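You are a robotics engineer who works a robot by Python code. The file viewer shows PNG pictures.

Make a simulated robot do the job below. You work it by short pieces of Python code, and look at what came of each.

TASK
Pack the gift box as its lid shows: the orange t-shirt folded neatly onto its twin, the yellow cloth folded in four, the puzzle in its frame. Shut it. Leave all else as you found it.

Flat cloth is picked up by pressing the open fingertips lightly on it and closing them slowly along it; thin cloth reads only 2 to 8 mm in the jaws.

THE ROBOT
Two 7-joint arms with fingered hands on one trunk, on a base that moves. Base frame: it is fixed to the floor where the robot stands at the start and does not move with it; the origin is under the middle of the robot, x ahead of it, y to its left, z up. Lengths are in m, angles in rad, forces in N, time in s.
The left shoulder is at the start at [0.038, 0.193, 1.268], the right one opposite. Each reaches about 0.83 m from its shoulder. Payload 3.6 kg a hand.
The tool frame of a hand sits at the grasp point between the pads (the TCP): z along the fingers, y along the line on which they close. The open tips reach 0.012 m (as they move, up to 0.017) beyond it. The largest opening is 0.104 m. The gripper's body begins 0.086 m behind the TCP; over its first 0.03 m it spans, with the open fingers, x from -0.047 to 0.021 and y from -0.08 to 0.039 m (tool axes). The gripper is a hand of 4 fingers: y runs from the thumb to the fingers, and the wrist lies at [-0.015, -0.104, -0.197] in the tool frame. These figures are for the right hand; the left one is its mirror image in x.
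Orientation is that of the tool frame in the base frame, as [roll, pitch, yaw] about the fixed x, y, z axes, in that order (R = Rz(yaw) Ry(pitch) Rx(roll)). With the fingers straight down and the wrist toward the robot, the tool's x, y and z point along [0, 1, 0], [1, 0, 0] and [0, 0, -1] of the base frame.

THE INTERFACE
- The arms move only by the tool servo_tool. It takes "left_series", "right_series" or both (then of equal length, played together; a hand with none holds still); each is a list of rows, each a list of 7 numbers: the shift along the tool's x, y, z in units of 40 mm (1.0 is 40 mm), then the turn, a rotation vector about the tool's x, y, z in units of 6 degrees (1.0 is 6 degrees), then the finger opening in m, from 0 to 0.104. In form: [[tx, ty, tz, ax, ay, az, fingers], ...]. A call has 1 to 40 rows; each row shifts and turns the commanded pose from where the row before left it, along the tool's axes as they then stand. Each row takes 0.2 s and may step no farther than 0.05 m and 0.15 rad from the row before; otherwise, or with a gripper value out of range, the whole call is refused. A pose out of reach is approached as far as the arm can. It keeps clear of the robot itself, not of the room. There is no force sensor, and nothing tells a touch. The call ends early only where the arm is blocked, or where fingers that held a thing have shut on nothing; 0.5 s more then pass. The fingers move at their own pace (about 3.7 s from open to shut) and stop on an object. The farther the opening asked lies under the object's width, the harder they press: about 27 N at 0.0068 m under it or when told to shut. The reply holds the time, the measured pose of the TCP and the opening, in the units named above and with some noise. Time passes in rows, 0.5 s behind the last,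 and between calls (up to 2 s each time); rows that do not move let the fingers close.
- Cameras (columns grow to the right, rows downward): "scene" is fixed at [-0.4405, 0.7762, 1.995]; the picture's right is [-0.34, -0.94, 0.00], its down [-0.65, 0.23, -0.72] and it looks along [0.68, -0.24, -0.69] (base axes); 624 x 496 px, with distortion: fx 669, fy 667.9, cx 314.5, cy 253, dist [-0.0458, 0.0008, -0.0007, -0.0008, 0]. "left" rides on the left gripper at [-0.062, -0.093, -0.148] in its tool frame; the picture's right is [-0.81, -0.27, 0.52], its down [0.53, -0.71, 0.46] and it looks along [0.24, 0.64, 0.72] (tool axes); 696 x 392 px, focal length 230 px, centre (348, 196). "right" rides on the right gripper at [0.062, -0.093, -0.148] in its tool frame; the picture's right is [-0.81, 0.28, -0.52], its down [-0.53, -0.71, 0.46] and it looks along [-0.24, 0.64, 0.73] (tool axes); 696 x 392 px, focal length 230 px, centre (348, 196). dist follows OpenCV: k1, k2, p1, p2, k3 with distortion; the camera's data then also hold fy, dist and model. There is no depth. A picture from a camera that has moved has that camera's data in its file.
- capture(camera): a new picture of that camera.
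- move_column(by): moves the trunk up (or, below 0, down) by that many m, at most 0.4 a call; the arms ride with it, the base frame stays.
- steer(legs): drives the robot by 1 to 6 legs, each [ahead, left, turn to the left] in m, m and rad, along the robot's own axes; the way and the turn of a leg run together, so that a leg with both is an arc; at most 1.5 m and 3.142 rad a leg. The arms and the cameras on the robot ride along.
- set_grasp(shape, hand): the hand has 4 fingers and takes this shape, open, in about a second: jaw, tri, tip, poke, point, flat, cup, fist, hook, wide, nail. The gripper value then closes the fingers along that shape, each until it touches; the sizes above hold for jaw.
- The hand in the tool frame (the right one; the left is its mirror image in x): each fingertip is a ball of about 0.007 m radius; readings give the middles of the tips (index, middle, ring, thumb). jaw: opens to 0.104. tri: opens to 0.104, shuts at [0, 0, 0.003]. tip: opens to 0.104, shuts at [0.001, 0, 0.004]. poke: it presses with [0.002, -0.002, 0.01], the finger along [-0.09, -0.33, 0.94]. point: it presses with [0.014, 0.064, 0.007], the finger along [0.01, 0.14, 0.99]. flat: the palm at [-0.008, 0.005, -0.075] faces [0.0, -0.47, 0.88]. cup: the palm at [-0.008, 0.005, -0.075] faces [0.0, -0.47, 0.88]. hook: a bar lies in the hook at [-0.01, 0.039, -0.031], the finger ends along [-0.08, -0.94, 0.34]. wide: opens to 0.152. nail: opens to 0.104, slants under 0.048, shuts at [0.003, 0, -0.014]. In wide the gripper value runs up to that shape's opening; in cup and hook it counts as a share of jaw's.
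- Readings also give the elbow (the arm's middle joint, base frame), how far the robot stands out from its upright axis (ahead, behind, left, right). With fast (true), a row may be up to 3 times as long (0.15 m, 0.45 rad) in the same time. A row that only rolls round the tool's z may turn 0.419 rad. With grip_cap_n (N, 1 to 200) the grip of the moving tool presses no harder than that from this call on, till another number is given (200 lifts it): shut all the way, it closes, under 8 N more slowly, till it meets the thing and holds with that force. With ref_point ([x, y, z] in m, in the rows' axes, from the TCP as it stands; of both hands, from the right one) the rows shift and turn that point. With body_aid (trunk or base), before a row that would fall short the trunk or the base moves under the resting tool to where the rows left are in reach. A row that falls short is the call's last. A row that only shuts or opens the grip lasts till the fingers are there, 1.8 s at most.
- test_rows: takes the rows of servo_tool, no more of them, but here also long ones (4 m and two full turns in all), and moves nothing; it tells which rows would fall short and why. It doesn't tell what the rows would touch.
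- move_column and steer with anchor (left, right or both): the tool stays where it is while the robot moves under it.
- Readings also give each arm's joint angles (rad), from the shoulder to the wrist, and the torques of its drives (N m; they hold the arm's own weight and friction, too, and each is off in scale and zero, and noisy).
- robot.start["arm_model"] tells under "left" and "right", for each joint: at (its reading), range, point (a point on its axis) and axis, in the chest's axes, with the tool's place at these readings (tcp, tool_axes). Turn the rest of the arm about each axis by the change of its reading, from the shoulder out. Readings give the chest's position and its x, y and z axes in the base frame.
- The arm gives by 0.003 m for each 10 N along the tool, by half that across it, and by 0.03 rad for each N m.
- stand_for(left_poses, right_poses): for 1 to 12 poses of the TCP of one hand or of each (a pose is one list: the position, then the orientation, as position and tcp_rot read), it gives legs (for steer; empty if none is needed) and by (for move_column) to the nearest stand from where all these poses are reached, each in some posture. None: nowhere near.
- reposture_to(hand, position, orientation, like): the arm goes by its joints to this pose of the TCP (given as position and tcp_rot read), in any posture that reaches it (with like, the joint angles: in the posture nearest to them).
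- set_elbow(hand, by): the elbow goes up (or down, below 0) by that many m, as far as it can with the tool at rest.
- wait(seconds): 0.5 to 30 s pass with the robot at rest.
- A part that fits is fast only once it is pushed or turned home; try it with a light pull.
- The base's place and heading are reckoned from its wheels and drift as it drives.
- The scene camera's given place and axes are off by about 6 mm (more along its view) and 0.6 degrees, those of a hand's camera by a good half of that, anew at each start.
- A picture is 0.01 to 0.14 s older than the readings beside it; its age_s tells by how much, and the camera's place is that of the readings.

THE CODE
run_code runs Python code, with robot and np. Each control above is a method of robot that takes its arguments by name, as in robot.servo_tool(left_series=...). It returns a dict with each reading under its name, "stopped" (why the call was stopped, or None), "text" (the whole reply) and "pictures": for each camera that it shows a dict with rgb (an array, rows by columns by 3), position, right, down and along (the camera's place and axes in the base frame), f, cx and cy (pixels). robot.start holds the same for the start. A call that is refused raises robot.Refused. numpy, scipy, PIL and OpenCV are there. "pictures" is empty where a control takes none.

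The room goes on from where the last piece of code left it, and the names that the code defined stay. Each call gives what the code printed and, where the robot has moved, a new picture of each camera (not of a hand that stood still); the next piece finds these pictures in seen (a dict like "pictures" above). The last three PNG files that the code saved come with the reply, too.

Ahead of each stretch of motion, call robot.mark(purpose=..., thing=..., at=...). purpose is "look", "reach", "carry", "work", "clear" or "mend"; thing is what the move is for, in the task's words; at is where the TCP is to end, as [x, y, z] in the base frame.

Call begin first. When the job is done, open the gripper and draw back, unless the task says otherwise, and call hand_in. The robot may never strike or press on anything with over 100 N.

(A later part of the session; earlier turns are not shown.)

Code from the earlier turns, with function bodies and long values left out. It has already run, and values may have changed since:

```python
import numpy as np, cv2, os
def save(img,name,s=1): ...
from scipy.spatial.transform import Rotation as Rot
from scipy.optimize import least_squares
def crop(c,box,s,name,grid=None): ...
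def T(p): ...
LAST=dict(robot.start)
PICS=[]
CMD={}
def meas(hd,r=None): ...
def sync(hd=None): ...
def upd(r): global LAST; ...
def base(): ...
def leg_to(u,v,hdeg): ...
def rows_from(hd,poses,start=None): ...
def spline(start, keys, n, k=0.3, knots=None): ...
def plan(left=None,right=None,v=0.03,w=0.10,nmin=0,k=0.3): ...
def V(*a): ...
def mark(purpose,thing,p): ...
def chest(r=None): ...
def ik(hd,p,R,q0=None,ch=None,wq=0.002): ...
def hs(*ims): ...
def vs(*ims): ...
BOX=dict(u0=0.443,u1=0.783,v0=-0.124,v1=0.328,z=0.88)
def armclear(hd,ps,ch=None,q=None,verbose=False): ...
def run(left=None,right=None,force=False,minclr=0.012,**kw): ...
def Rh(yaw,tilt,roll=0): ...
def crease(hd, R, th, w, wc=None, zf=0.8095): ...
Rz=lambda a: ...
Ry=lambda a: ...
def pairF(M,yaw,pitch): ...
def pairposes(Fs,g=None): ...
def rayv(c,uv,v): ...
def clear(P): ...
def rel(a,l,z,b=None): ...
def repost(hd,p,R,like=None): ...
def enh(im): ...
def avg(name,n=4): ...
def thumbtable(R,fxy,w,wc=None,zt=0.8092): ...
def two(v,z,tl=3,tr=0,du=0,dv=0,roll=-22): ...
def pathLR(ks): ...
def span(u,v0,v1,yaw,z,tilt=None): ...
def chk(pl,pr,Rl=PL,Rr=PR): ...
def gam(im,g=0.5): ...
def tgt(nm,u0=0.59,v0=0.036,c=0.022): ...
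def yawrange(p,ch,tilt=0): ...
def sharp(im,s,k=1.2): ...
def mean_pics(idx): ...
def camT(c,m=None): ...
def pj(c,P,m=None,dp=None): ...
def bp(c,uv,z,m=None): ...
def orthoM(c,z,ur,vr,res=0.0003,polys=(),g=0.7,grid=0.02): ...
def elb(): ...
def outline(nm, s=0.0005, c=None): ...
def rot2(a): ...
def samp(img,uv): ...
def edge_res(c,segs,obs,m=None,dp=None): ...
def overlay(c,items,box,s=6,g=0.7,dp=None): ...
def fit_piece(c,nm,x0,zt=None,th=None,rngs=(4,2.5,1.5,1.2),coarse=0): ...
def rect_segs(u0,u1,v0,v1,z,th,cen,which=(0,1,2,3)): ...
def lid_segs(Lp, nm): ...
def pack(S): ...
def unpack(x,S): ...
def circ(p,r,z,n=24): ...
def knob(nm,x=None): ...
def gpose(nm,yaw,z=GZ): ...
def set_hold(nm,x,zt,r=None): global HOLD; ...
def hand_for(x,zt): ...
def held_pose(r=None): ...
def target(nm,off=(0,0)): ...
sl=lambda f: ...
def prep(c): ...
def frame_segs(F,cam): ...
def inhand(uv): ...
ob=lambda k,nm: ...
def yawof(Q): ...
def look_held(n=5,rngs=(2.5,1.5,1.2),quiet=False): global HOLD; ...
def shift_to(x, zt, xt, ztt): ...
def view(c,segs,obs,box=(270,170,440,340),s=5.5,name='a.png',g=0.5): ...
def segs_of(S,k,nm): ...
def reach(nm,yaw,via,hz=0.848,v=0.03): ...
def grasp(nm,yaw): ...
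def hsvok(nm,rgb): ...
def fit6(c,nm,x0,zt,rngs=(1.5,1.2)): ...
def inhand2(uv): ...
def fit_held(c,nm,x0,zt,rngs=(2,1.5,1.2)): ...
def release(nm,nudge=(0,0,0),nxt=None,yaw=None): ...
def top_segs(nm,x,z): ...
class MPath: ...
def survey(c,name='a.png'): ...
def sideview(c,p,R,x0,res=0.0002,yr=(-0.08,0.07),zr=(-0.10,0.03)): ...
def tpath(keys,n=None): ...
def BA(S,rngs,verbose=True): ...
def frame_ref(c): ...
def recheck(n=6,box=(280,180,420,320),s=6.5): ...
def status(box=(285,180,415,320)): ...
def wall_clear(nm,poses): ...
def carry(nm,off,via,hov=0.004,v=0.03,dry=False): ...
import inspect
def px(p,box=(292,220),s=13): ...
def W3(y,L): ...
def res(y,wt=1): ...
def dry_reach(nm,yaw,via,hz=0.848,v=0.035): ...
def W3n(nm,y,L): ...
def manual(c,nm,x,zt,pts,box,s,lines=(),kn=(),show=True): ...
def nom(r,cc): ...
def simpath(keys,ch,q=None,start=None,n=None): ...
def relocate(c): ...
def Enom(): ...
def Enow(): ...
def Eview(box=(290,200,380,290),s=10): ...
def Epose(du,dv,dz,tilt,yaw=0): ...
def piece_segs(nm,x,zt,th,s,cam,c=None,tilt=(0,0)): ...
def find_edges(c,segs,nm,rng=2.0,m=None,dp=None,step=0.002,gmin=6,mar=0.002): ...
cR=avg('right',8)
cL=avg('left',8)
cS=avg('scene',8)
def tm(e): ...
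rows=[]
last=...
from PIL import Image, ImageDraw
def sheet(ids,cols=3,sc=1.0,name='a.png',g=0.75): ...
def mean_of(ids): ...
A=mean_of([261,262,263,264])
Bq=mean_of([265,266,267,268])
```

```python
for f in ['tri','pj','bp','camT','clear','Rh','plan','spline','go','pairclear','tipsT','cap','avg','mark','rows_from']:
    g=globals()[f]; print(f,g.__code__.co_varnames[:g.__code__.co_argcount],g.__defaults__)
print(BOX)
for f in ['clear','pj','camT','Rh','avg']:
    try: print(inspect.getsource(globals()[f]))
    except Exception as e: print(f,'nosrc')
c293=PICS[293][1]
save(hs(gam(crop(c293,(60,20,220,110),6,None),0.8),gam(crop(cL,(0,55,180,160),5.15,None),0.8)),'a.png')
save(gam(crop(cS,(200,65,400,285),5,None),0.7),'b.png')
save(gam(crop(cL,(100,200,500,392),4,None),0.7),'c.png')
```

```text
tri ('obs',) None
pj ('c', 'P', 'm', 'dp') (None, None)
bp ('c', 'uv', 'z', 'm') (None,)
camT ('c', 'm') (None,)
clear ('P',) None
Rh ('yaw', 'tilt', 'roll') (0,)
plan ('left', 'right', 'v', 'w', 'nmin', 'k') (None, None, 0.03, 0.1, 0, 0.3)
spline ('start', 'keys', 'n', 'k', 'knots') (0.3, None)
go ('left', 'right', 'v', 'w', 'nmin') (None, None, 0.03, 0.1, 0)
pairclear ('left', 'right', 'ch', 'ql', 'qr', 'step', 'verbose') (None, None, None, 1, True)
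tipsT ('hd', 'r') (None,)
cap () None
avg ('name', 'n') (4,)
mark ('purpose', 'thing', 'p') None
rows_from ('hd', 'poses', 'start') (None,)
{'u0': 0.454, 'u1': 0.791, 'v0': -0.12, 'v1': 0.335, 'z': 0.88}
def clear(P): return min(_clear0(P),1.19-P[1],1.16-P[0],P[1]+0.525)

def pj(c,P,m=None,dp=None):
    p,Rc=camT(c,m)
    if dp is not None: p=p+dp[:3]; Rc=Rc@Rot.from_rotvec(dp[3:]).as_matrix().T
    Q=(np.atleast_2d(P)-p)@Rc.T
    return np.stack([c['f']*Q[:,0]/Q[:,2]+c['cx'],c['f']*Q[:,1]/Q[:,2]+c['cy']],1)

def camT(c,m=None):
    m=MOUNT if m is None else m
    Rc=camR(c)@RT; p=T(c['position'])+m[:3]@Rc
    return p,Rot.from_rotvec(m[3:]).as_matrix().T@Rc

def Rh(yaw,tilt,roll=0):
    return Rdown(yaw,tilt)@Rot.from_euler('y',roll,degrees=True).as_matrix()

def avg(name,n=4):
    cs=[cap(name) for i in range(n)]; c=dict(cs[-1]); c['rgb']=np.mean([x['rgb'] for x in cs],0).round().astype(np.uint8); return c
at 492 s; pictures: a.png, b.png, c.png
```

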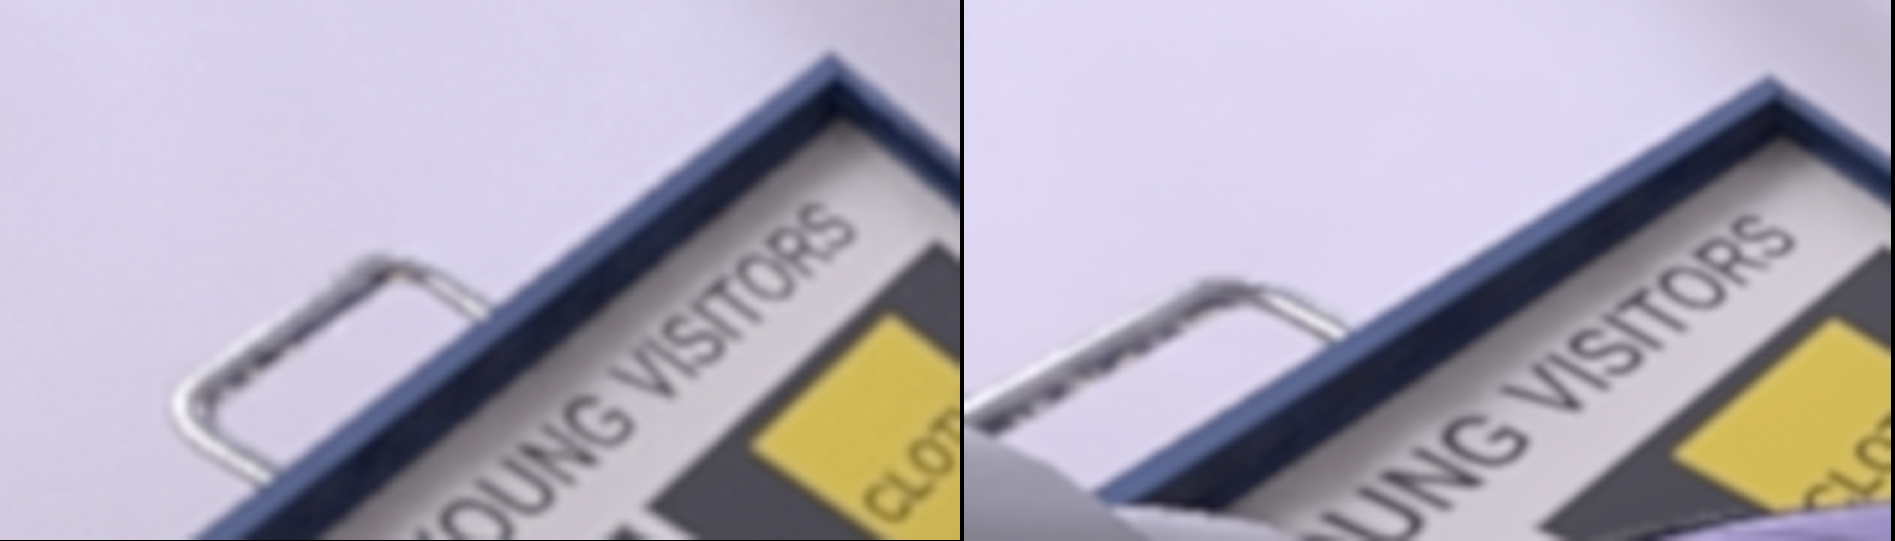

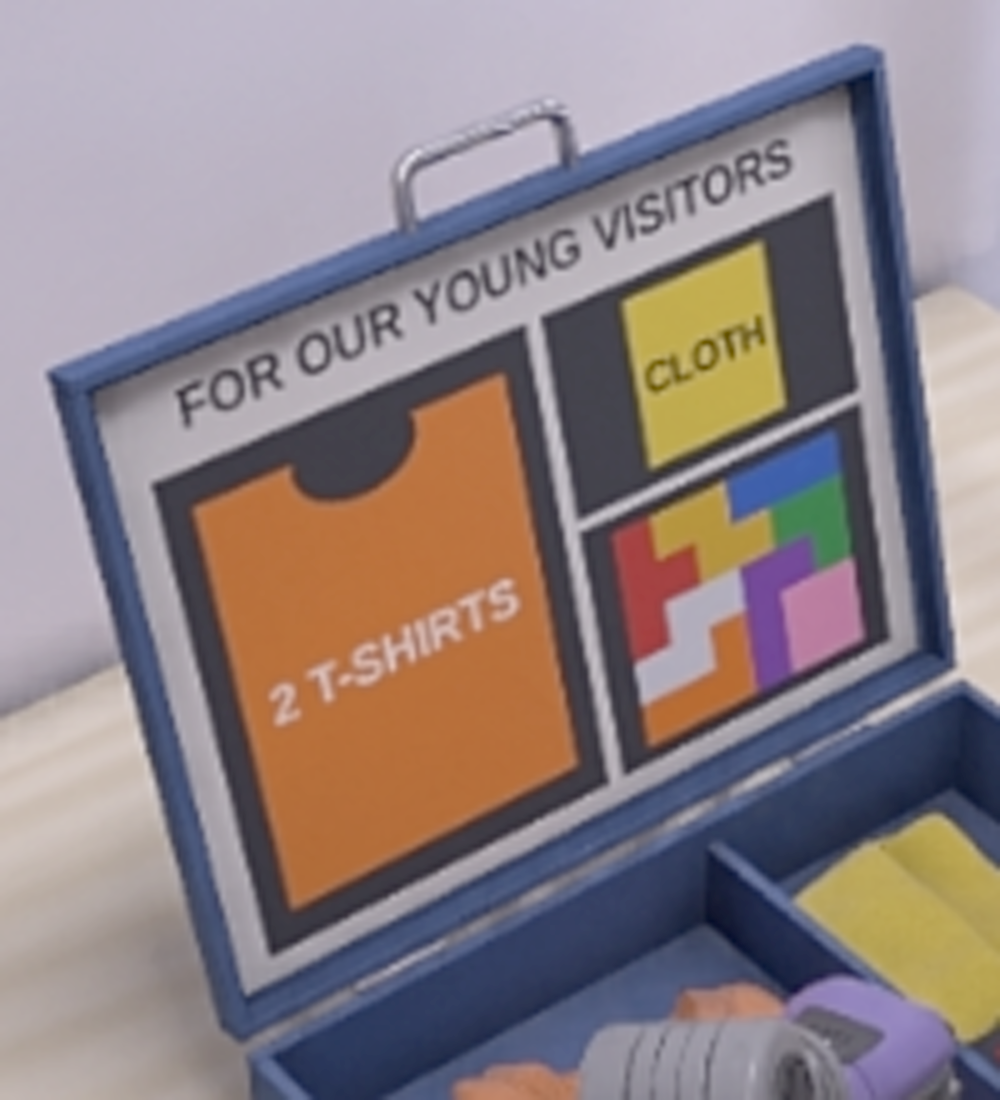

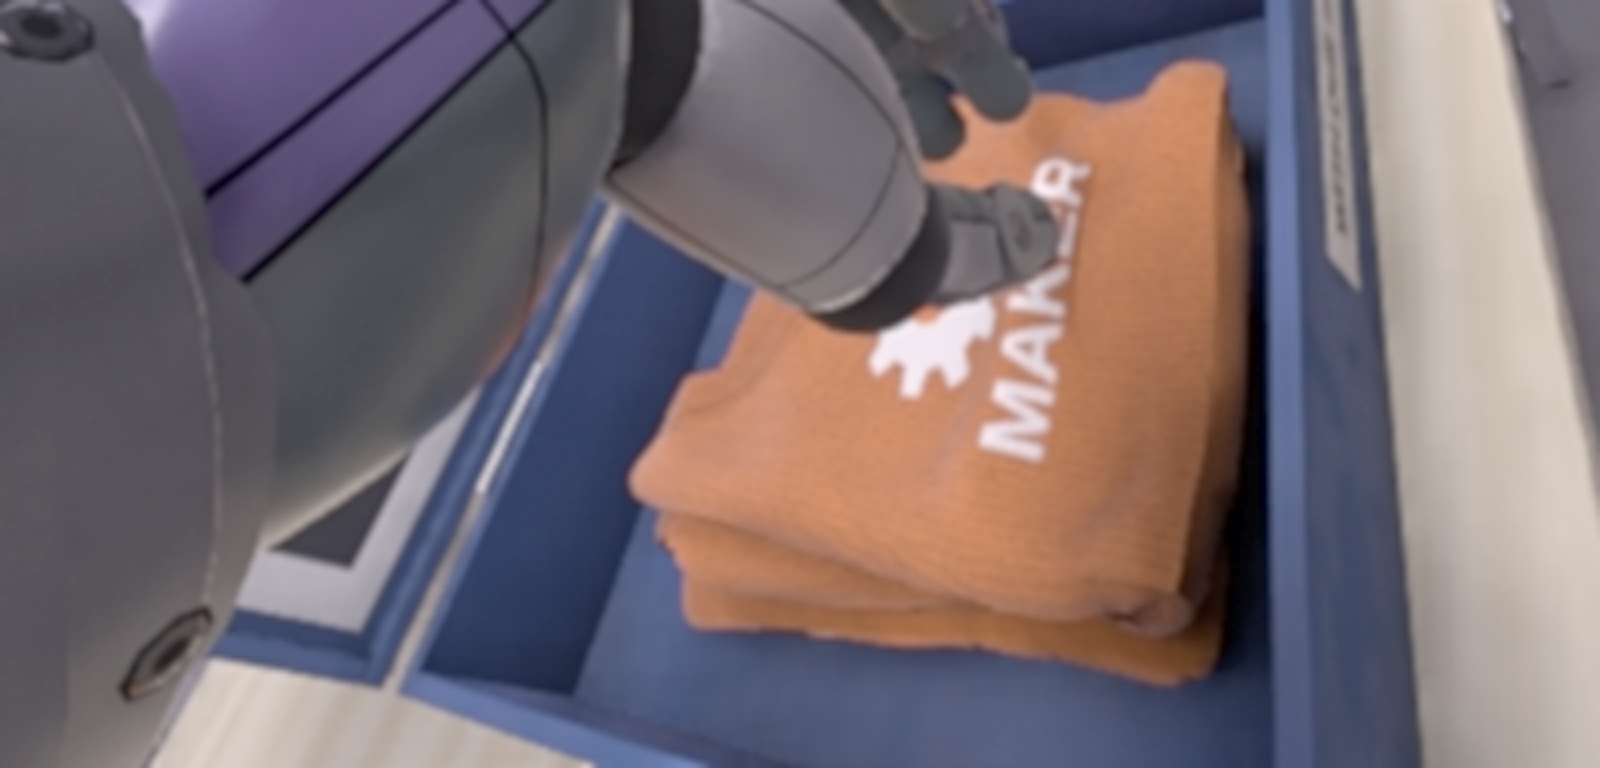

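```python
def mean_of(ids):
    d=dict(PICS[ids[0]][1]); d['rgb']=np.mean([np.asarray(PICS[i][1]['rgb'],float) for i in ids],0).astype(np.uint8); return d
p542=mean_of(range(542,547)); p627=mean_of(range(627,633)); p639=mean_of(range(639,644)); p715=mean_of(range(721,731)); p649=mean_of(range(655,665))
save(hs(gam(crop(p542,(250,0,410,130),5.5,None),0.6),gam(crop(cR,(280,50,400,150),7.15,None),0.6)),'a.png')
save(gam(crop(p627,(90,0,450,360),3.5,None),0.6),'b.png')
save(gam(crop(p639,(330,0,696,170),4.5,None),0.6),'c.png')
```

```text
at 492 s; pictures: a.png, b.png, c.png
```

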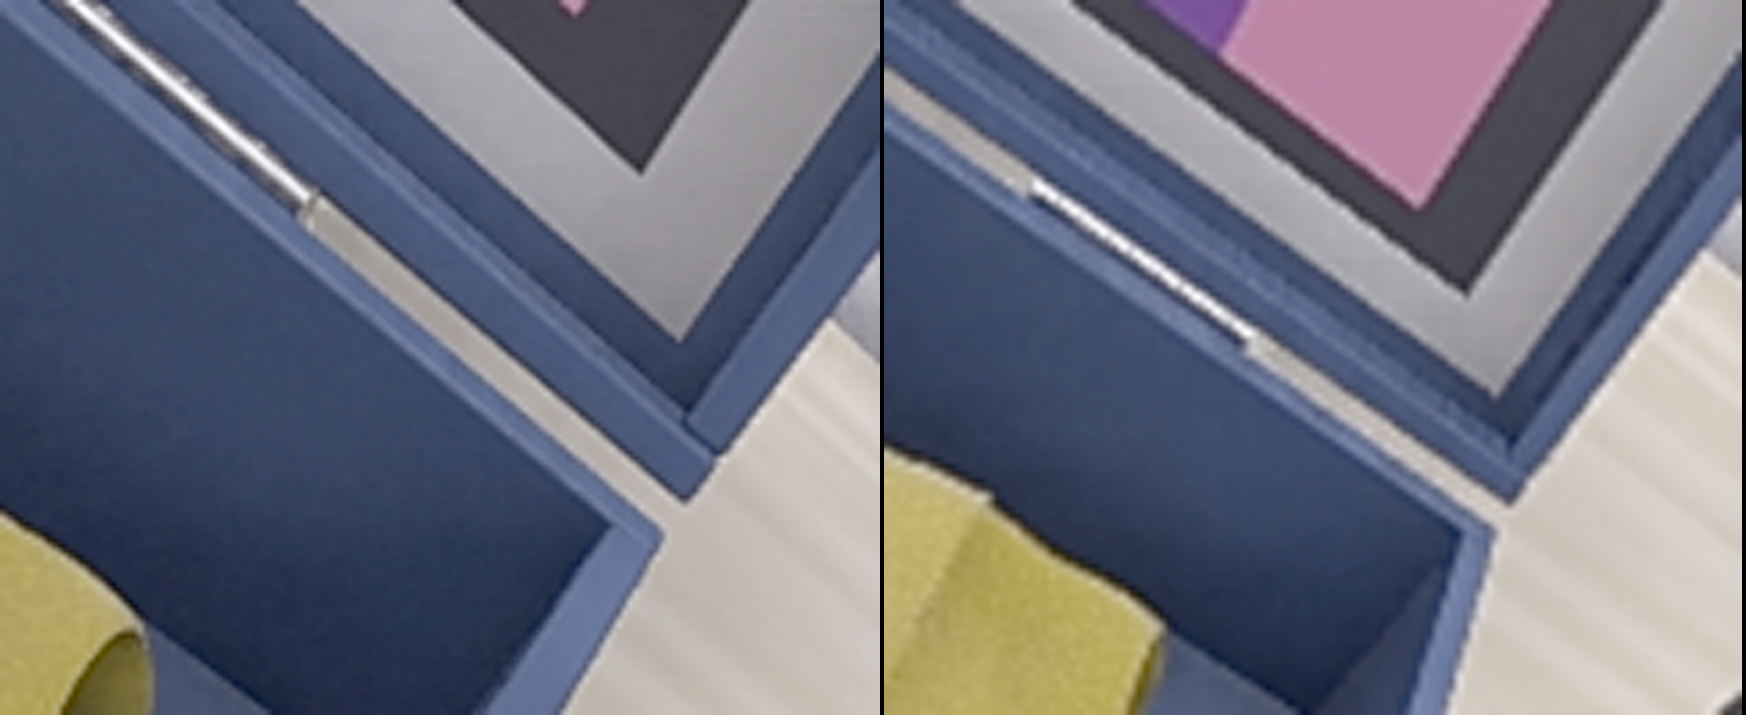

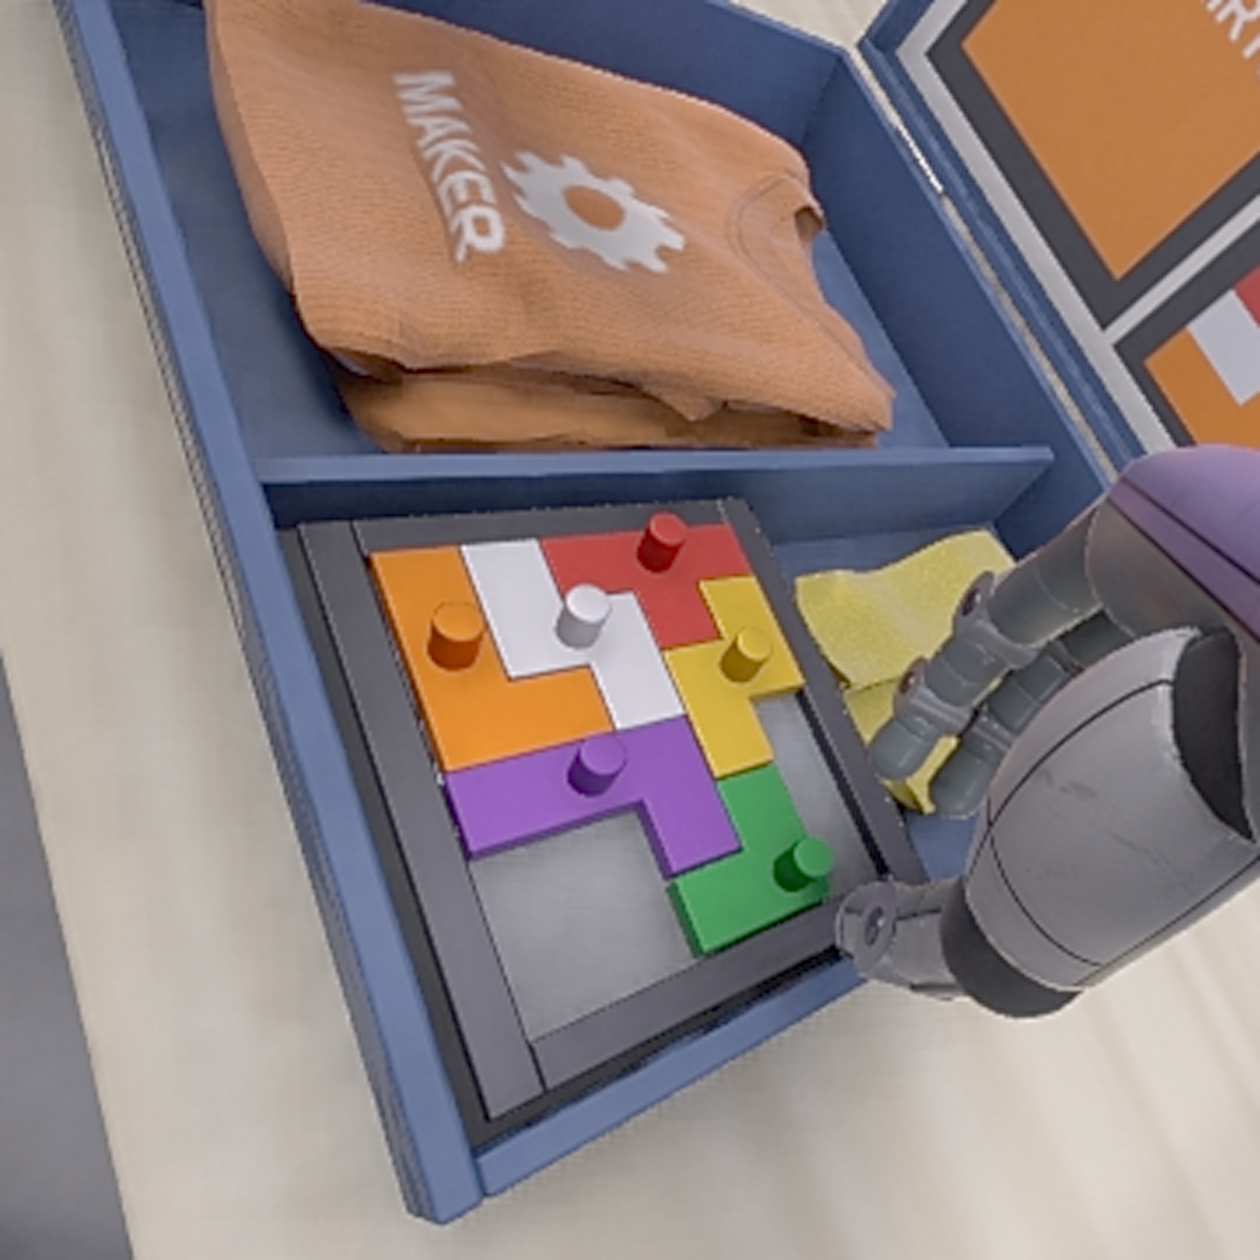

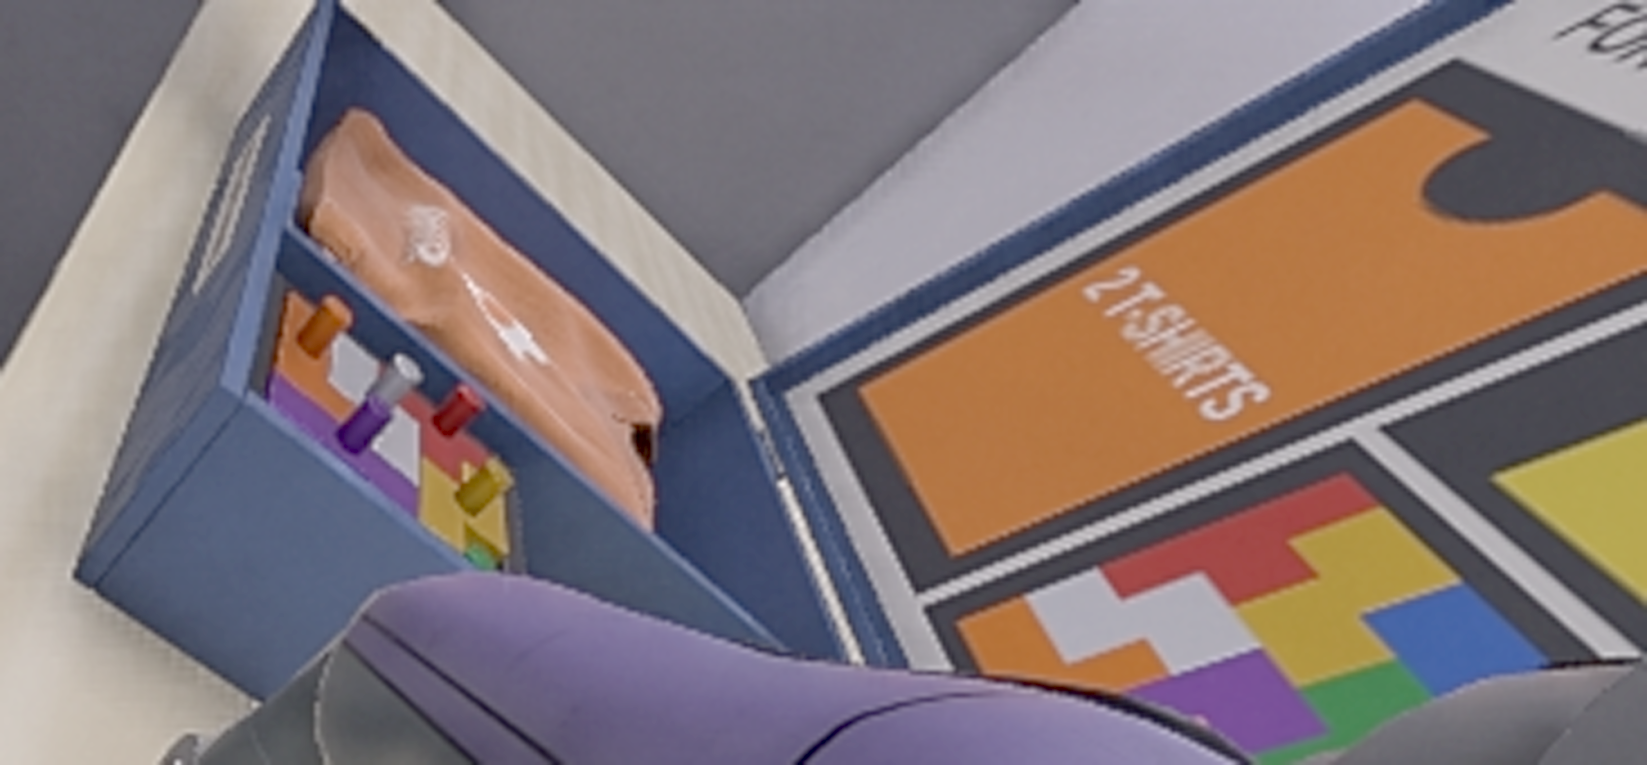

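```python
names=['u1','v0','zr','psi','W','D','hu','hz','th','t','pb','pt','pm','pn','rb','nb','vb','hw','nl']
x0=np.array([0.791,-0.12,0.879,0,0.455,0.337,0.003,0.0,np.radians(105),0.018,0.03,0.28,0.03,0.012,0.38,0.012,0.2275,0.05,0.012])
def model(x,th=None):
    u1,v0,zr,psi,W,D,hu,hz,th0,t,pb,pt,pm,pn,rb,nb,vb,hw,nl=x; th=th0 if th is None else th
    Rz=Rot.from_euler('z',psi).as_matrix(); o=V(u1,v0,zr); bx=lambda a,b,c:o+Rz@V(a,b,c)
    Ry=Rot.from_euler('y',th).as_matrix(); h=V(hu,0,hz)
    ld=lambda r,b,n:o+Rz@(h+Ry@(V(-r,b,n)-h))
    return dict(bBR=bx(0,0,0),bBL=bx(0,W,0),bFR=bx(-D,0,0),bFL=bx(-D,W,0),bFRb=bx(-D,0,0.802-zr),lBR=ld(0,0,0),lBRo=ld(0,0,t),lBL=ld(0,W,0),lTR=ld(D,0,0),lTL=ld(D,W,0),lTRo=ld(D,0,t),lTLo=ld(D,W,t),
        pBR=ld(pb,pm,pn),pBL=ld(pb,W-pm,pn),pTR=ld(pt,pm,pn),pTL=ld(pt,W-pm,pn),hR=ld(rb,vb-hw,nb),hL=ld(rb,vb+hw,nb),gR=ld(D,vb-hw,nl),gL=ld(D,vb+hw,nl),H0=bx(hu,0,hz),H1=bx(hu,W,hz),bar=ld(rb,vb,nb)),ld
def P_(box,s,p): return np.array(box)+np.array(p)/s-0.5
OB=[]
def add(ci,box,s,pts,lines=()):
    for k,p in pts.items(): OB.append((ci,k,None,P_(box,s,p)))
    for a,b,p in lines: OB.append((ci,a,b,P_(box,s,p)))
CAMS=[p542,cR,p627,p639,cS,c293,cL]
add(0,(250,0),5.5,dict(bBR=(665,535),lBR=(718,457),lBRo=(688,502),pBR=(642,176)),[('H0','H1',(308,210)),('H0','H1',(100,25))])
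add(1,(280,50),7.15,dict(bBR=(611,530),lBR=(643,480),lBRo=(627,505),pBR=(584,298)),[('H0','H1',(366,345)),('H0','H1',(149,190))])
add(2,(90,0),3.5,dict(bFR=(441,1226),bBL=(848,48),lBL=(858,42),pBL=(924,52)))
add(3,(330,0),4.5,dict(bFR=(219,385),bFRb=(73,575),bBL=(736,376),lBL=(750,378),pBL=(816,396),pTL=(1458,58)))
add(4,(200,65),5,dict(lTL=(72,392),lTLo=(48,372),lTR=(884,52),lTRo=(862,43),lBL=(243,1040),lBR=(954,665),bBL=(247,1050),bBR=(965,680),pTL=(152,483),pBL=(272,957),pTR=(833,192),pBR=(890,637),hL=(398,165),hR=(560,100)),[('hL','gL',(407,230)),('hR','gR',(570,165))])
add(4,(240,190),5,dict(bFR=(1245,410),bFRb=(1222,518)))
add(5,(60,20),6,dict(lTR=(832,50),hR=(385,258),hL=(165,408),pTR=(942,238)),[('hR','gR',(485,318)),('hL','gL',(265,478))])
add(6,(0,55),5.15,dict(lTR=(806,75),hR=(264,280),pTR=(921,243)),[('hR','gR',(381,337)),('hR','hL',(0,420))])
add(6,(100,200),4,dict(bBL=(400,690),lBL=(385,688),pBL=(352,568)))
def pjx(ci,P,dp):
    c=CAMS[ci]; p,Rc=camT(c,None if ci<4 else np.zeros(6)); p=p+dp[:3]; Rc=Rc@Rot.from_rotvec(dp[3:]).as_matrix().T
    Q=(np.atleast_2d(P)-p)@Rc.T; a,b=Q[:,0]/Q[:,2],Q[:,1]/Q[:,2]
    if ci==4:
        r2=a*a+b*b; k=1-0.0458*r2+0.0008*r2*r2; a,b=a*k+2*-0.0007*a*b-0.0008*(r2+2*a*a),b*k-0.0007*(r2+2*b*b)+2*-0.0008*a*b
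        return np.c_[669*a+314.5,667.9*b+253]
    return np.c_[c['f']*a+c['cx'],c['f']*b+c['cy']]
SG=np.array([[.0005]*3+[.001]*3]*4+[[.012]*3+[.012]*3,[.006]*3+[.01]*3,[.003]*3+[.007]*3])
def resid(z):
    x=z[:len(x0)]; dps=z[len(x0):].reshape(-1,6); M,_=model(x); r=[]
    for ci,a,b,p in OB:
        if b is None: r+=list((pjx(ci,M[a],dps[ci])[0]-p)/0.5)
        else:
            A,Bq=pjx(ci,[M[a],M[b]],dps[ci]); t=(Bq-A)/np.linalg.norm(Bq-A); r.append((t[0]*(p-A)[1]-t[1]*(p-A)[0])/0.5)
    return np.r_[r,(dps/SG).ravel(),(x-x0)/0.03]
sol=least_squares(resid,np.r_[x0,np.zeros(6*len(CAMS))],loss='soft_l1',x_scale=0.002); XL=sol.x[:len(x0)]
sd=np.sqrt(np.diag(np.linalg.inv(sol.jac.T@sol.jac)))
for n_,a,s_ in zip(names,XL,sd): print(n_,round(a,4),'+-',round(s_,4),end=' | ')
print('\nth',np.degrees(XL[8]),'psi',np.degrees(XL[3]),'rms',sol.fun[:-61].std()*0.5, np.abs(sol.fun[:-61]).max()*0.5); DPS=sol.x[len(x0):].reshape(-1,6); print((DPS*[1000,1000,1000,57.3,57.3,57.3]).round(1))
M,_=model(XL); print({k:v.round(4) for k,v in M.items() if k in('bar','hR','hL','gR','H0','H1','lTR','lTRo','bFR','bFL')}); print('closed bar',model(XL,0)[0]['bar'])
```

```text
u1 0.788 +- 0.0012 | v0 -0.1179 +- 0.0005 | zr 0.8748 +- 0.0006 | psi 0.0028 +- 0.0015 | W 0.453 +- 0.0017 | D 0.336 +- 0.0011 | hu 0.0044 +- 0.0005 | hz 0.0004 +- 0.0005 | th 1.8385 +- 0.0045 | t 0.0124 +- 0.004 | pb 0.0255 +- 0.0006 | pt 0.2717 +- 0.001 | pm 0.0312 +- 0.0004 | pn 0.0131 +- 0.0009 | rb 0.3674 +- 0.0014 | nb 0.0075 +- 0.0017 | vb 0.2278 +- 0.0013 | hw 0.0443 +- 0.0006 | nl 0.0082 +- 0.0024 | 
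th 105.33795900593242 psi 0.16004400509052347 rms 1.1682070395077602 6.973979411278876
[[-0.1 -0.2 -0.1 -0.   0.  -0. ]
 [ 0.   0.2 -0.   0.  -0.   0. ]
 [-0.1  0.2 -0.   0.   0.   0. ]
 [ 0.1 -0.1  0.1  0.  -0.  -0. ]
 [ 4.2  2.6  4.5  0.3  0.1 -0. ]
 [ 2.8 -2.9 -2.5  0.3  0.2  0.1]
 [ 1.6 -0.  -1.9  0.3  0.2 -0. ]]
{'bFR': array([ 0.452 , -0.1189,  0.8748]), 'bFL': array([0.4507, 0.3341, 0.8748]), 'lTR': array([ 0.882 , -0.1177,  1.2035]), 'lTRo': array([ 0.894 , -0.1176,  1.2003]), 'hR': array([0.897 , 0.0658, 1.2318]), 'hL': array([0.8968, 0.1545, 1.2318]), 'gR': array([0.8894, 0.0658, 1.2014]), 'H0': array([ 0.7924, -0.1179,  0.8752]), 'H1': array([0.7911, 0.335 , 0.8752]), 'bar': array([0.8969, 0.1102, 1.2318])}
closed bar [0.42   0.1088 0.8823]
at 492 s; pictures: none, as the robot has not moved
```

```python
i=0
for ci,a,b,p in OB:
    n=2 if b is None else 1; r=sol.fun[i:i+n]*0.5; i+=n
    if np.abs(r).max()>1.2: print(ci,a,b,r.round(1))
print(Rh(0,40,0).round(2))
def Rtau(tau,yaw=0):
    t=np.radians(tau); z=V(np.sin(t),0,-np.cos(t)); y=V(np.cos(t),0,np.sin(t)); return Rot.from_euler('z',yaw,degrees=True).as_matrix()@np.c_[np.cross(y,z),y,z]
TH0=np.degrees(XL[8]); BARG=V(0,0,-0.007)
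def barat(th): return model(XL,np.radians(th))[0]['bar']
def lidpose(th,t0,t1,w=0,off=(0,0,0)):
    tau=t0+(t1-t0)*(1-th/TH0); R=Rtau(tau,np.degrees(XL[3])); return (barat(th)-R@(BARG-V(*off)),R,w)
def emul(bu,bv,t0,t1):
    b=base(); sh=V(b[0]-bu,b[1]-bv,0)
    ks=[lidpose(TH0,t0,t1,0.02,(0,0,-0.06))]+[lidpose(th,t0,t1,0.02) for th in np.linspace(TH0,0,16)]+[lidpose(0,t0,t1,0.02,(0,0,-0.05))]
    ks=[(p+sh,R,w) for p,R,w in ks]; pre=spline(CMD['right'],ks[:1],8); ps=pre+ks[1:]
    txt=robot.test_rows(right_series=rows_from('right',ps))['text'].split('\n')[0]
    q=None; ch=chest(); L=[]
    for p,R,w in ps:
        q,e,J=ik('right',p,R,q,ch); L.append((q,J[3]-sh,J[5]-sh))
    print(bu,bv,t0,t1,txt[:260]); print('    start q',L[8][0].round(2),'end q',L[-2][0].round(2),'elb',L[-2][1].round(2),'wrist',L[-2][2].round(2),'min elb v %.2f'%min(l[1][1] for l in L[7:]))
for bu,bv,t0,t1 in ((0.10,0.30,40,40),(0.10,0.33,35,50),(0.13,0.36,30,55),(0.10,0.25,40,35),(0.10,0.20,40,35),(0.08,0.28,45,45)): emul(bu,bv,t0,t1)
```

```text
0 lBR None [-4.6  7. ]
0 lBRo None [ 1.8 -3.7]
1 lBR None [-2.   3.2]
1 lBRo None [ 0.2 -3.1]
4 lTL None [-0.6 -2.7]
4 lTLo None [1.4 0. ]
[[ 0.    0.77  0.64]
 [ 1.    0.    0.  ]
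 [ 0.    0.64 -0.77]]
0.1 0.3 40 40 right hand would fall short: row 16, 17, 18, 19, 20, 21, 22, 23, 24, 25 (row 16: joint 4 at its end (1 is at the shoulder); short by 0.005 m and 0.0 rad; the last pose is in reach with the trunk moved by 0.05 m; with body_aid the robot looks for a place from w
    start q [ 2.02  0.52 -1.38  1.07  0.61 -0.7   0.9 ] end q [ 1.45  0.94 -2.52  2.4  -0.98 -1.84  2.11] elb [ 0.31 -0.14  1.11] wrist [0.22 0.09 0.96] min elb v -0.21
0.1 0.33 35 50 right hand would fall short: row 16, 17, 18, 19, 20, 21, 22, 23, 24, 25 (row 16: joint 4 at its end (1 is at the shoulder); short by 0.006 m and 0.0 rad; another posture of the arm reaches the last pose; with body_aid the robot looks for a place from which the
    start q [ 2.05  0.53 -1.36  0.98  0.83 -0.71  0.68] end q [ 1.34  1.02 -2.49  2.26 -1.21 -1.85  2.18] elb [ 0.29 -0.12  1.1 ] wrist [0.21 0.09 0.92] min elb v -0.18
0.13 0.36 30 55 right hand would fall short: row 16, 17, 18, 19, 20, 21, 22, 23, 24, 25 (row 16: joint 4 at its end (1 is at the shoulder); short by 0.026 m and 0.017 rad; another posture of the arm reaches the last pose; with body_aid the robot looks for a place from which t
    start q [ 2.07  0.64 -1.34  1.09  0.94 -0.82  0.59] end q [ 2.23  2.55 -2.55  2.42 -0.34  0.14  1.12] elb [-0.05 -0.02  1.14] wrist [ 0.22 -0.01  1.03] min elb v -0.15
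0.1 0.25 40 35 right hand would fall short: row 17, 18, 19, 20, 21, 22, 23, 24, 25 (row 17: joint 4 at its end (1 is at the shoulder); short by 0.043 m and 0.0 rad; the last pose is in reach with the trunk moved by 0.05 m; with body_aid the robot looks for a place from which
    start q [ 2.03  0.43 -1.39  1.06  0.54 -0.76  0.99] end q [ 1.4   0.78 -2.39  2.44 -0.79 -1.92  2.  ] elb [ 0.34 -0.15  1.08] wrist [0.23 0.09 0.98] min elb v -0.19
0.1 0.2 40 35 right hand would fall short: row 17, 18, 19, 20, 21, 22, 23, 24, 25 (row 17: joint 4 at its end (1 is at the shoulder); short by 0.028 m and 0.0 rad; the last pose is in reach with the trunk moved by 0.05 m; with body_aid the robot looks for a place from which
    start q [ 2.04  0.32 -1.41  1.02  0.5  -0.81  1.05] end q [ 1.28  0.63 -2.22  2.4  -0.75 -1.99  1.88] elb [ 0.35 -0.16  1.04] wrist [0.23 0.09 0.98] min elb v -0.19
0.08 0.28 45 45 right hand would fall short: row 17, 18, 19, 20, 21, 22, 23, 24, 25 (row 17: joint 4 at its end (1 is at the shoulder); short by 0.038 m and 0.0 rad; another posture of the arm reaches the last pose; with body_aid the robot looks for a place from which the row
    start q [ 2.    0.44 -1.39  0.98  0.45 -0.61  1.02] end q [ 1.47  0.79 -2.53  2.32 -0.94 -1.96  2.14] elb [ 0.33 -0.12  1.09] wrist [0.21 0.09 0.94] min elb v -0.19
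at 492 s; pictures: scene
```

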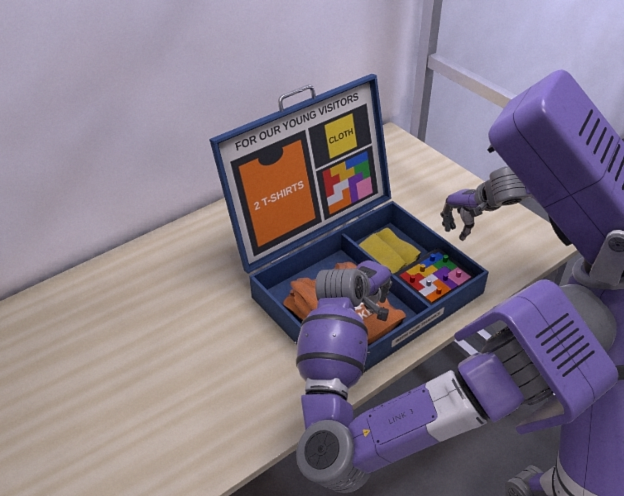

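```python
from scipy.interpolate import PchipInterpolator as PC
def lidpose(th,prof,w=0,off=(0,0,0)):
    tau=float(PC([0,35,70,TH0+3],prof[::-1])(th)); R=Rtau(tau,np.degrees(XL[3])); return (barat(th)-R@(BARG-V(*off)),R,w)
def emul(bu,bv,prof):
    b=base(); sh=V(b[0]-bu,b[1]-bv,0)
    ks=[lidpose(TH0,prof,0.02,(0,0,-0.06))]+[lidpose(th,prof,0.02) for th in np.linspace(TH0,0,22)]+[lidpose(0,prof,0.02,(0,0,-0.05))]
    ks=[(p+sh,R,w) for p,R,w in ks]; pre=spline(CMD['right'],ks[:1],8); ps=pre+ks[1:]
    txt=robot.test_rows(right_series=rows_from('right',ps))['text'].split('\n')[0]
    q=None; ch=chest(); L=[]
    for p,R,w in ps:
        q,e,J=ik('right',p,R,q,ch); L.append((q,J[3]-sh,J[5]-sh))
    Qs=np.array([l[0] for l in L[8:]])
    print(bu,bv,prof,txt[:200]); print('    start q',L[8][0].round(2),'end q',L[-2][0].round(2),'q4max %.2f'%Qs[:,3].max(),'elb',L[-2][1].round(2),'wrist',L[-2][2].round(2),'min elb v %.2f'%min(l[1][1] for l in L[7:]))
for bu,bv,prof in ((0.05,0.27,(40,65,88,75)),(0.05,0.32,(40,65,88,75)),(0.05,0.22,(40,65,88,75)),(0.06,0.30,(40,70,100,85)),(0.04,0.28,(42,62,80,65)),(0.07,0.30,(38,70,100,90))): emul(bu,bv,prof)
```

```text
0.05 0.27 (40, 65, 88, 75) every row is in reach
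    start q [ 2.05  0.24 -1.39  0.58  0.71 -0.49  0.74] end q [ 0.76  0.83 -1.71  1.84 -1.63 -1.71  2.12] q4max 2.36 elb [ 0.18 -0.13  1.01] wrist [0.21 0.09 0.83] min elb v -0.18
0.05 0.32 (40, 65, 88, 75) every row is in reach
    start q [ 2.04  0.32 -1.37  0.57  0.85 -0.44  0.57] end q [ 0.61  0.95 -1.52  1.84 -1.69 -1.62  2.26] q4max 2.35 elb [ 0.15 -0.11  1.03] wrist [0.21 0.09 0.83] min elb v -0.15
0.05 0.22 (40, 65, 88, 75) every row is in reach
    start q [ 2.05  0.12 -1.4   0.51  0.64 -0.52  0.82] end q [ 0.87  0.67 -1.86  1.82 -1.56 -1.81  2.01] q4max 2.33 elb [ 0.22 -0.15  0.99] wrist [0.21 0.09 0.83] min elb v -0.19
0.06 0.3 (40, 70, 100, 85) every row is in reach
    start q [ 2.03  0.36 -1.39  0.73  0.69 -0.52  0.78] end q [ 0.66  0.83 -1.61  1.68 -1.8  -1.79  2.26] q4max 2.29 elb [ 0.17 -0.1   1.  ] wrist [0.22 0.09 0.79] min elb v -0.16
0.04 0.28 (42, 62, 80, 65) every row is in reach
    start q [ 2.04  0.18 -1.37  0.43  0.78 -0.4   0.63] end q [ 0.73  0.92 -1.63  2.   -1.48 -1.55  2.07] q4max 2.40 elb [ 0.16 -0.15  1.03] wrist [0.2  0.09 0.87] min elb v -0.18
0.07 0.3 (38, 70, 100, 90) every row is in reach
    start q [ 2.04  0.4  -1.39  0.81  0.7  -0.58  0.78] end q [ 0.67  0.79 -1.64  1.6  -1.86 -1.88  2.28] q4max 2.32 elb [ 0.19 -0.09  0.99] wrist [0.23 0.09 0.78] min elb v -0.16
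at 492 s; pictures: scene
```

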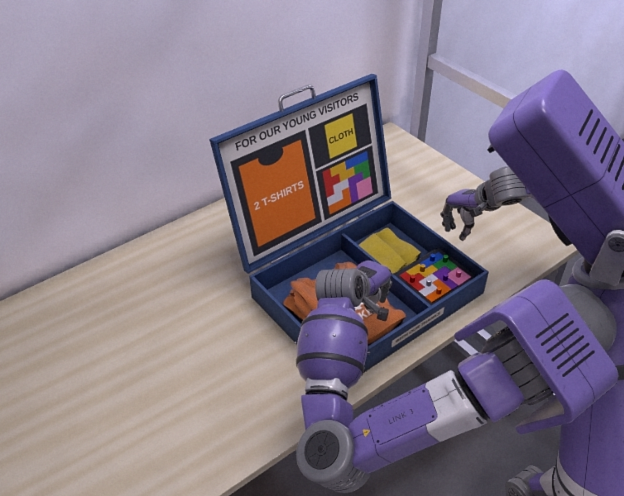

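```python
PROF=(40,65,88,75)
mark('reach','lid handle of the gift box',lidpose(TH0,PROF)[0])
lg=leg_to(0.055,0.31,-0.3); print(lg, T(LAST['left_elbow']))
r=robot.steer(legs=[lg]); upd(r); sync(); print(r['stopped'],base(),CMD['right'][0],CMD['left'][0]); elb()
pre=lidpose(TH0,PROF,0.028,(0,0.003,-0.06))
pl,Rl,wl=CMD['left']
P=plan(right=[(V(0.65,0.105,1.08),Rtau(14,-3),0.028),(V(0.77,0.11,1.245),Rtau(32,0),0.028),pre],left=[(V(0.43,0.52,1.0),Rh(-50,14,0),0.03)],v=0.035)
print(robot.test_rows(right_series=rows_from('right',P['right']),left_series=rows_from('left',P['left']))['text'].split('\n')[0])
print(armclear('right',P['right'][::2]+P['right'][-1:],verbose=True),armclear('left',P['left'][::4]+P['left'][-1:],verbose=True))
```

```text
[0.011488978283738717, 0.20865327631286654, 0.0004326190990076659] [0.2164 0.5365 1.068 ]
None [ 0.0537  0.3076 -0.1529] [0.5722 0.0978 0.9301] [0.4859 0.4278 0.975 ]
elbow [ 0.292 -0.133  1.174] out 0.51 q [ 1.68  1.01 -1.56  2.01  0.72 -1.18  1.26]
every row is in reach
right [0.575 0.098 0.936] q [ 1.69  1.01 -1.55  2.01  0.72 -1.19  1.26] e 0.0000 elb [ 0.293 -0.134  1.175] clr 0.164 5
right [0.587 0.099 0.962] q [ 1.73  1.01 -1.53  2.02  0.74 -1.2   1.24] e 0.0000 elb [ 0.295 -0.134  1.183] clr 0.187 5
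right [0.608 0.102 1.006] q [ 1.8   0.99 -1.49  2.    0.76 -1.22  1.21] e 0.0000 elb [ 0.301 -0.131  1.196] clr 0.224 5
right [0.638 0.104 1.06 ] q [ 1.88  0.96 -1.45  1.95  0.78 -1.23  1.15] e 0.0000 elb [ 0.31  -0.125  1.212] clr 0.270 5
right [0.67  0.106 1.114] q [ 1.95  0.92 -1.41  1.87  0.79 -1.21  1.09] e 0.0000 elb [ 0.321 -0.117  1.228] clr 0.277 5
right [0.703 0.108 1.172] q [ 2.02  0.86 -1.37  1.75  0.8  -1.17  1.01] e 0.0000 elb [ 0.333 -0.104  1.245] clr 0.269 5
right [0.74  0.11  1.221] q [ 2.08  0.79 -1.35  1.6   0.8  -1.09  0.93] e 0.0000 elb [ 0.348 -0.086  1.26 ] clr 0.256 5
right [0.784 0.11  1.252] q [ 2.09  0.7  -1.35  1.4   0.76 -0.97  0.87] e 0.0000 elb [ 0.364 -0.064  1.266] clr 0.231 5
right [0.829 0.11  1.267] q [ 2.09  0.59 -1.35  1.18  0.71 -0.82  0.82] e 0.0000 elb [ 0.381 -0.036  1.268] clr 0.200 5
right [0.857 0.11  1.273] q [ 2.09  0.51 -1.35  1.01  0.7  -0.7   0.79] e 0.0000 elb [ 0.393 -0.013  1.269] clr 0.178 5
right [0.864 0.11  1.273] q [ 2.09  0.49 -1.35  0.96  0.7  -0.68  0.77] e 0.0000 elb [ 0.395 -0.006  1.269] clr 0.173 5
left [0.485 0.429 0.975] q [ 0.89  0.95 -0.53  2.12  1.43 -1.08 -0.39] e 0.0000 elb [0.226 0.745 1.069] clr 0.248 1
left [0.476 0.444 0.979] q [ 0.83  1.02 -0.48  2.17  1.44 -1.03 -0.36] e 0.0000 elb [0.208 0.759 1.08 ] clr 0.263 2
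left [0.462 0.468 0.986] q [ 0.7   1.16 -0.38  2.24  1.47 -0.93 -0.31] e 0.0000 elb [0.178 0.781 1.106] clr 0.271 5
left [0.447 0.492 0.992] q [ 0.52  1.36 -0.28  2.31  1.52 -0.74 -0.27] e 0.0000 elb [0.149 0.803 1.157] clr 0.277 5
left [0.434 0.513 0.998] q [ 0.12  1.23  0.2   2.35  1.49 -0.87 -0.27] e 0.0001 elb [0.113 0.796 1.125] clr 0.282 5
left [0.43 0.52 1.  ] q [ 0.05  1.19  0.29  2.37  1.49 -0.91 -0.28] e 0.0000 elb [0.103 0.793 1.117] clr 0.284 5
((np.float64(0.164), 5, array([0.575, 0.098, 0.936])), np.float64(0.0)) ((np.float64(0.248), 1, array([0.485, 0.429, 0.975])), np.float64(0.0001))
at 494 s; pictures: scene, right, left
```

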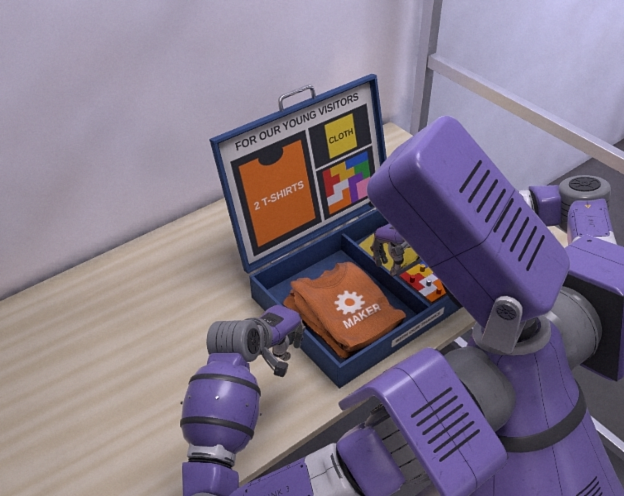

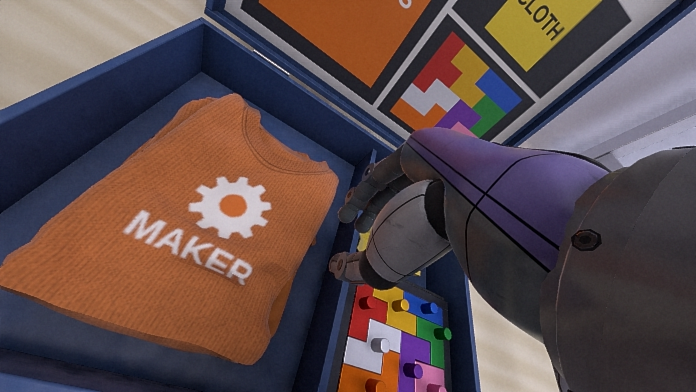

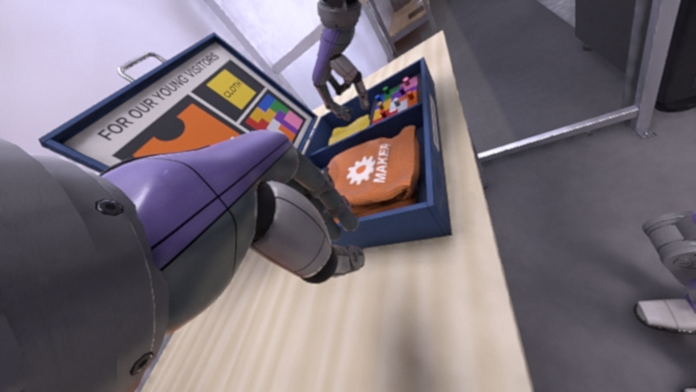

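```python
P=plan(right=[(V(0.65,0.105,1.08),Rtau(14,-3),0.028),(V(0.77,0.11,1.245),Rtau(32,0),0.028),pre],left=[(V(0.485,0.50,0.99),Rl,wl)],v=0.035)
t=robot.test_rows(right_series=rows_from('right',P['right']),left_series=rows_from('left',P['left']))['text'].split('\n')[0]; print(t); assert 'every row' in t
run(**P); elb(); print(meas('right')[0]-CMD['right'][0])
cH=avg('right',8); cL2=avg('left',8)
def lidview(c,box,s,th=None,m=None,g=0.7,x=None):
    M,ld=model(XL if x is None else x,th); sg=[(M[a],M[b],None) for a,b in (('hL','hR'),('hL','gL'),('hR','gR'),('lTL','lTR'),('lTLo','lTRo'),('lTL','lBL'),('lTR','lBR'),('pTL','pTR'),('bFL','bFR'),('bFL','bBL'),('bFR','bBR'))]
    im=np.ascontiguousarray(np.asarray(gam(crop(c,box,s,None),g)))
    for A,Bq,_ in sg:
        Pp=A+np.linspace(0,1,30)[:,None]*(Bq-A); p,Rc=camT(c,m); ok=((Pp-p)@Rc.T)[:,2]>0.02
        uv=(pj(c,Pp[ok],m)-np.array(box[:2])+0.5)*s if ok.sum()>1 else []
        if len(uv): cv2.polylines(im,[np.round(uv*16).clip(-1e7,1e7).astype(np.int32)],False,(0,255,255),1,cv2.LINE_AA,4)
    return im
box=(220,170,420,370)
save(hs(gam(crop(cH,box,4.5,None),0.7),lidview(cH,box,4.5)),'a.png')
```

```text
every row is in reach
elbow [ 0.397 -0.004  1.265] out 0.38 q [ 2.06  0.48 -1.3   0.96  0.69 -0.68  0.74]
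[0.     0.0014 0.0003]
at 499 s; pictures: scene, right, left, a.png
```

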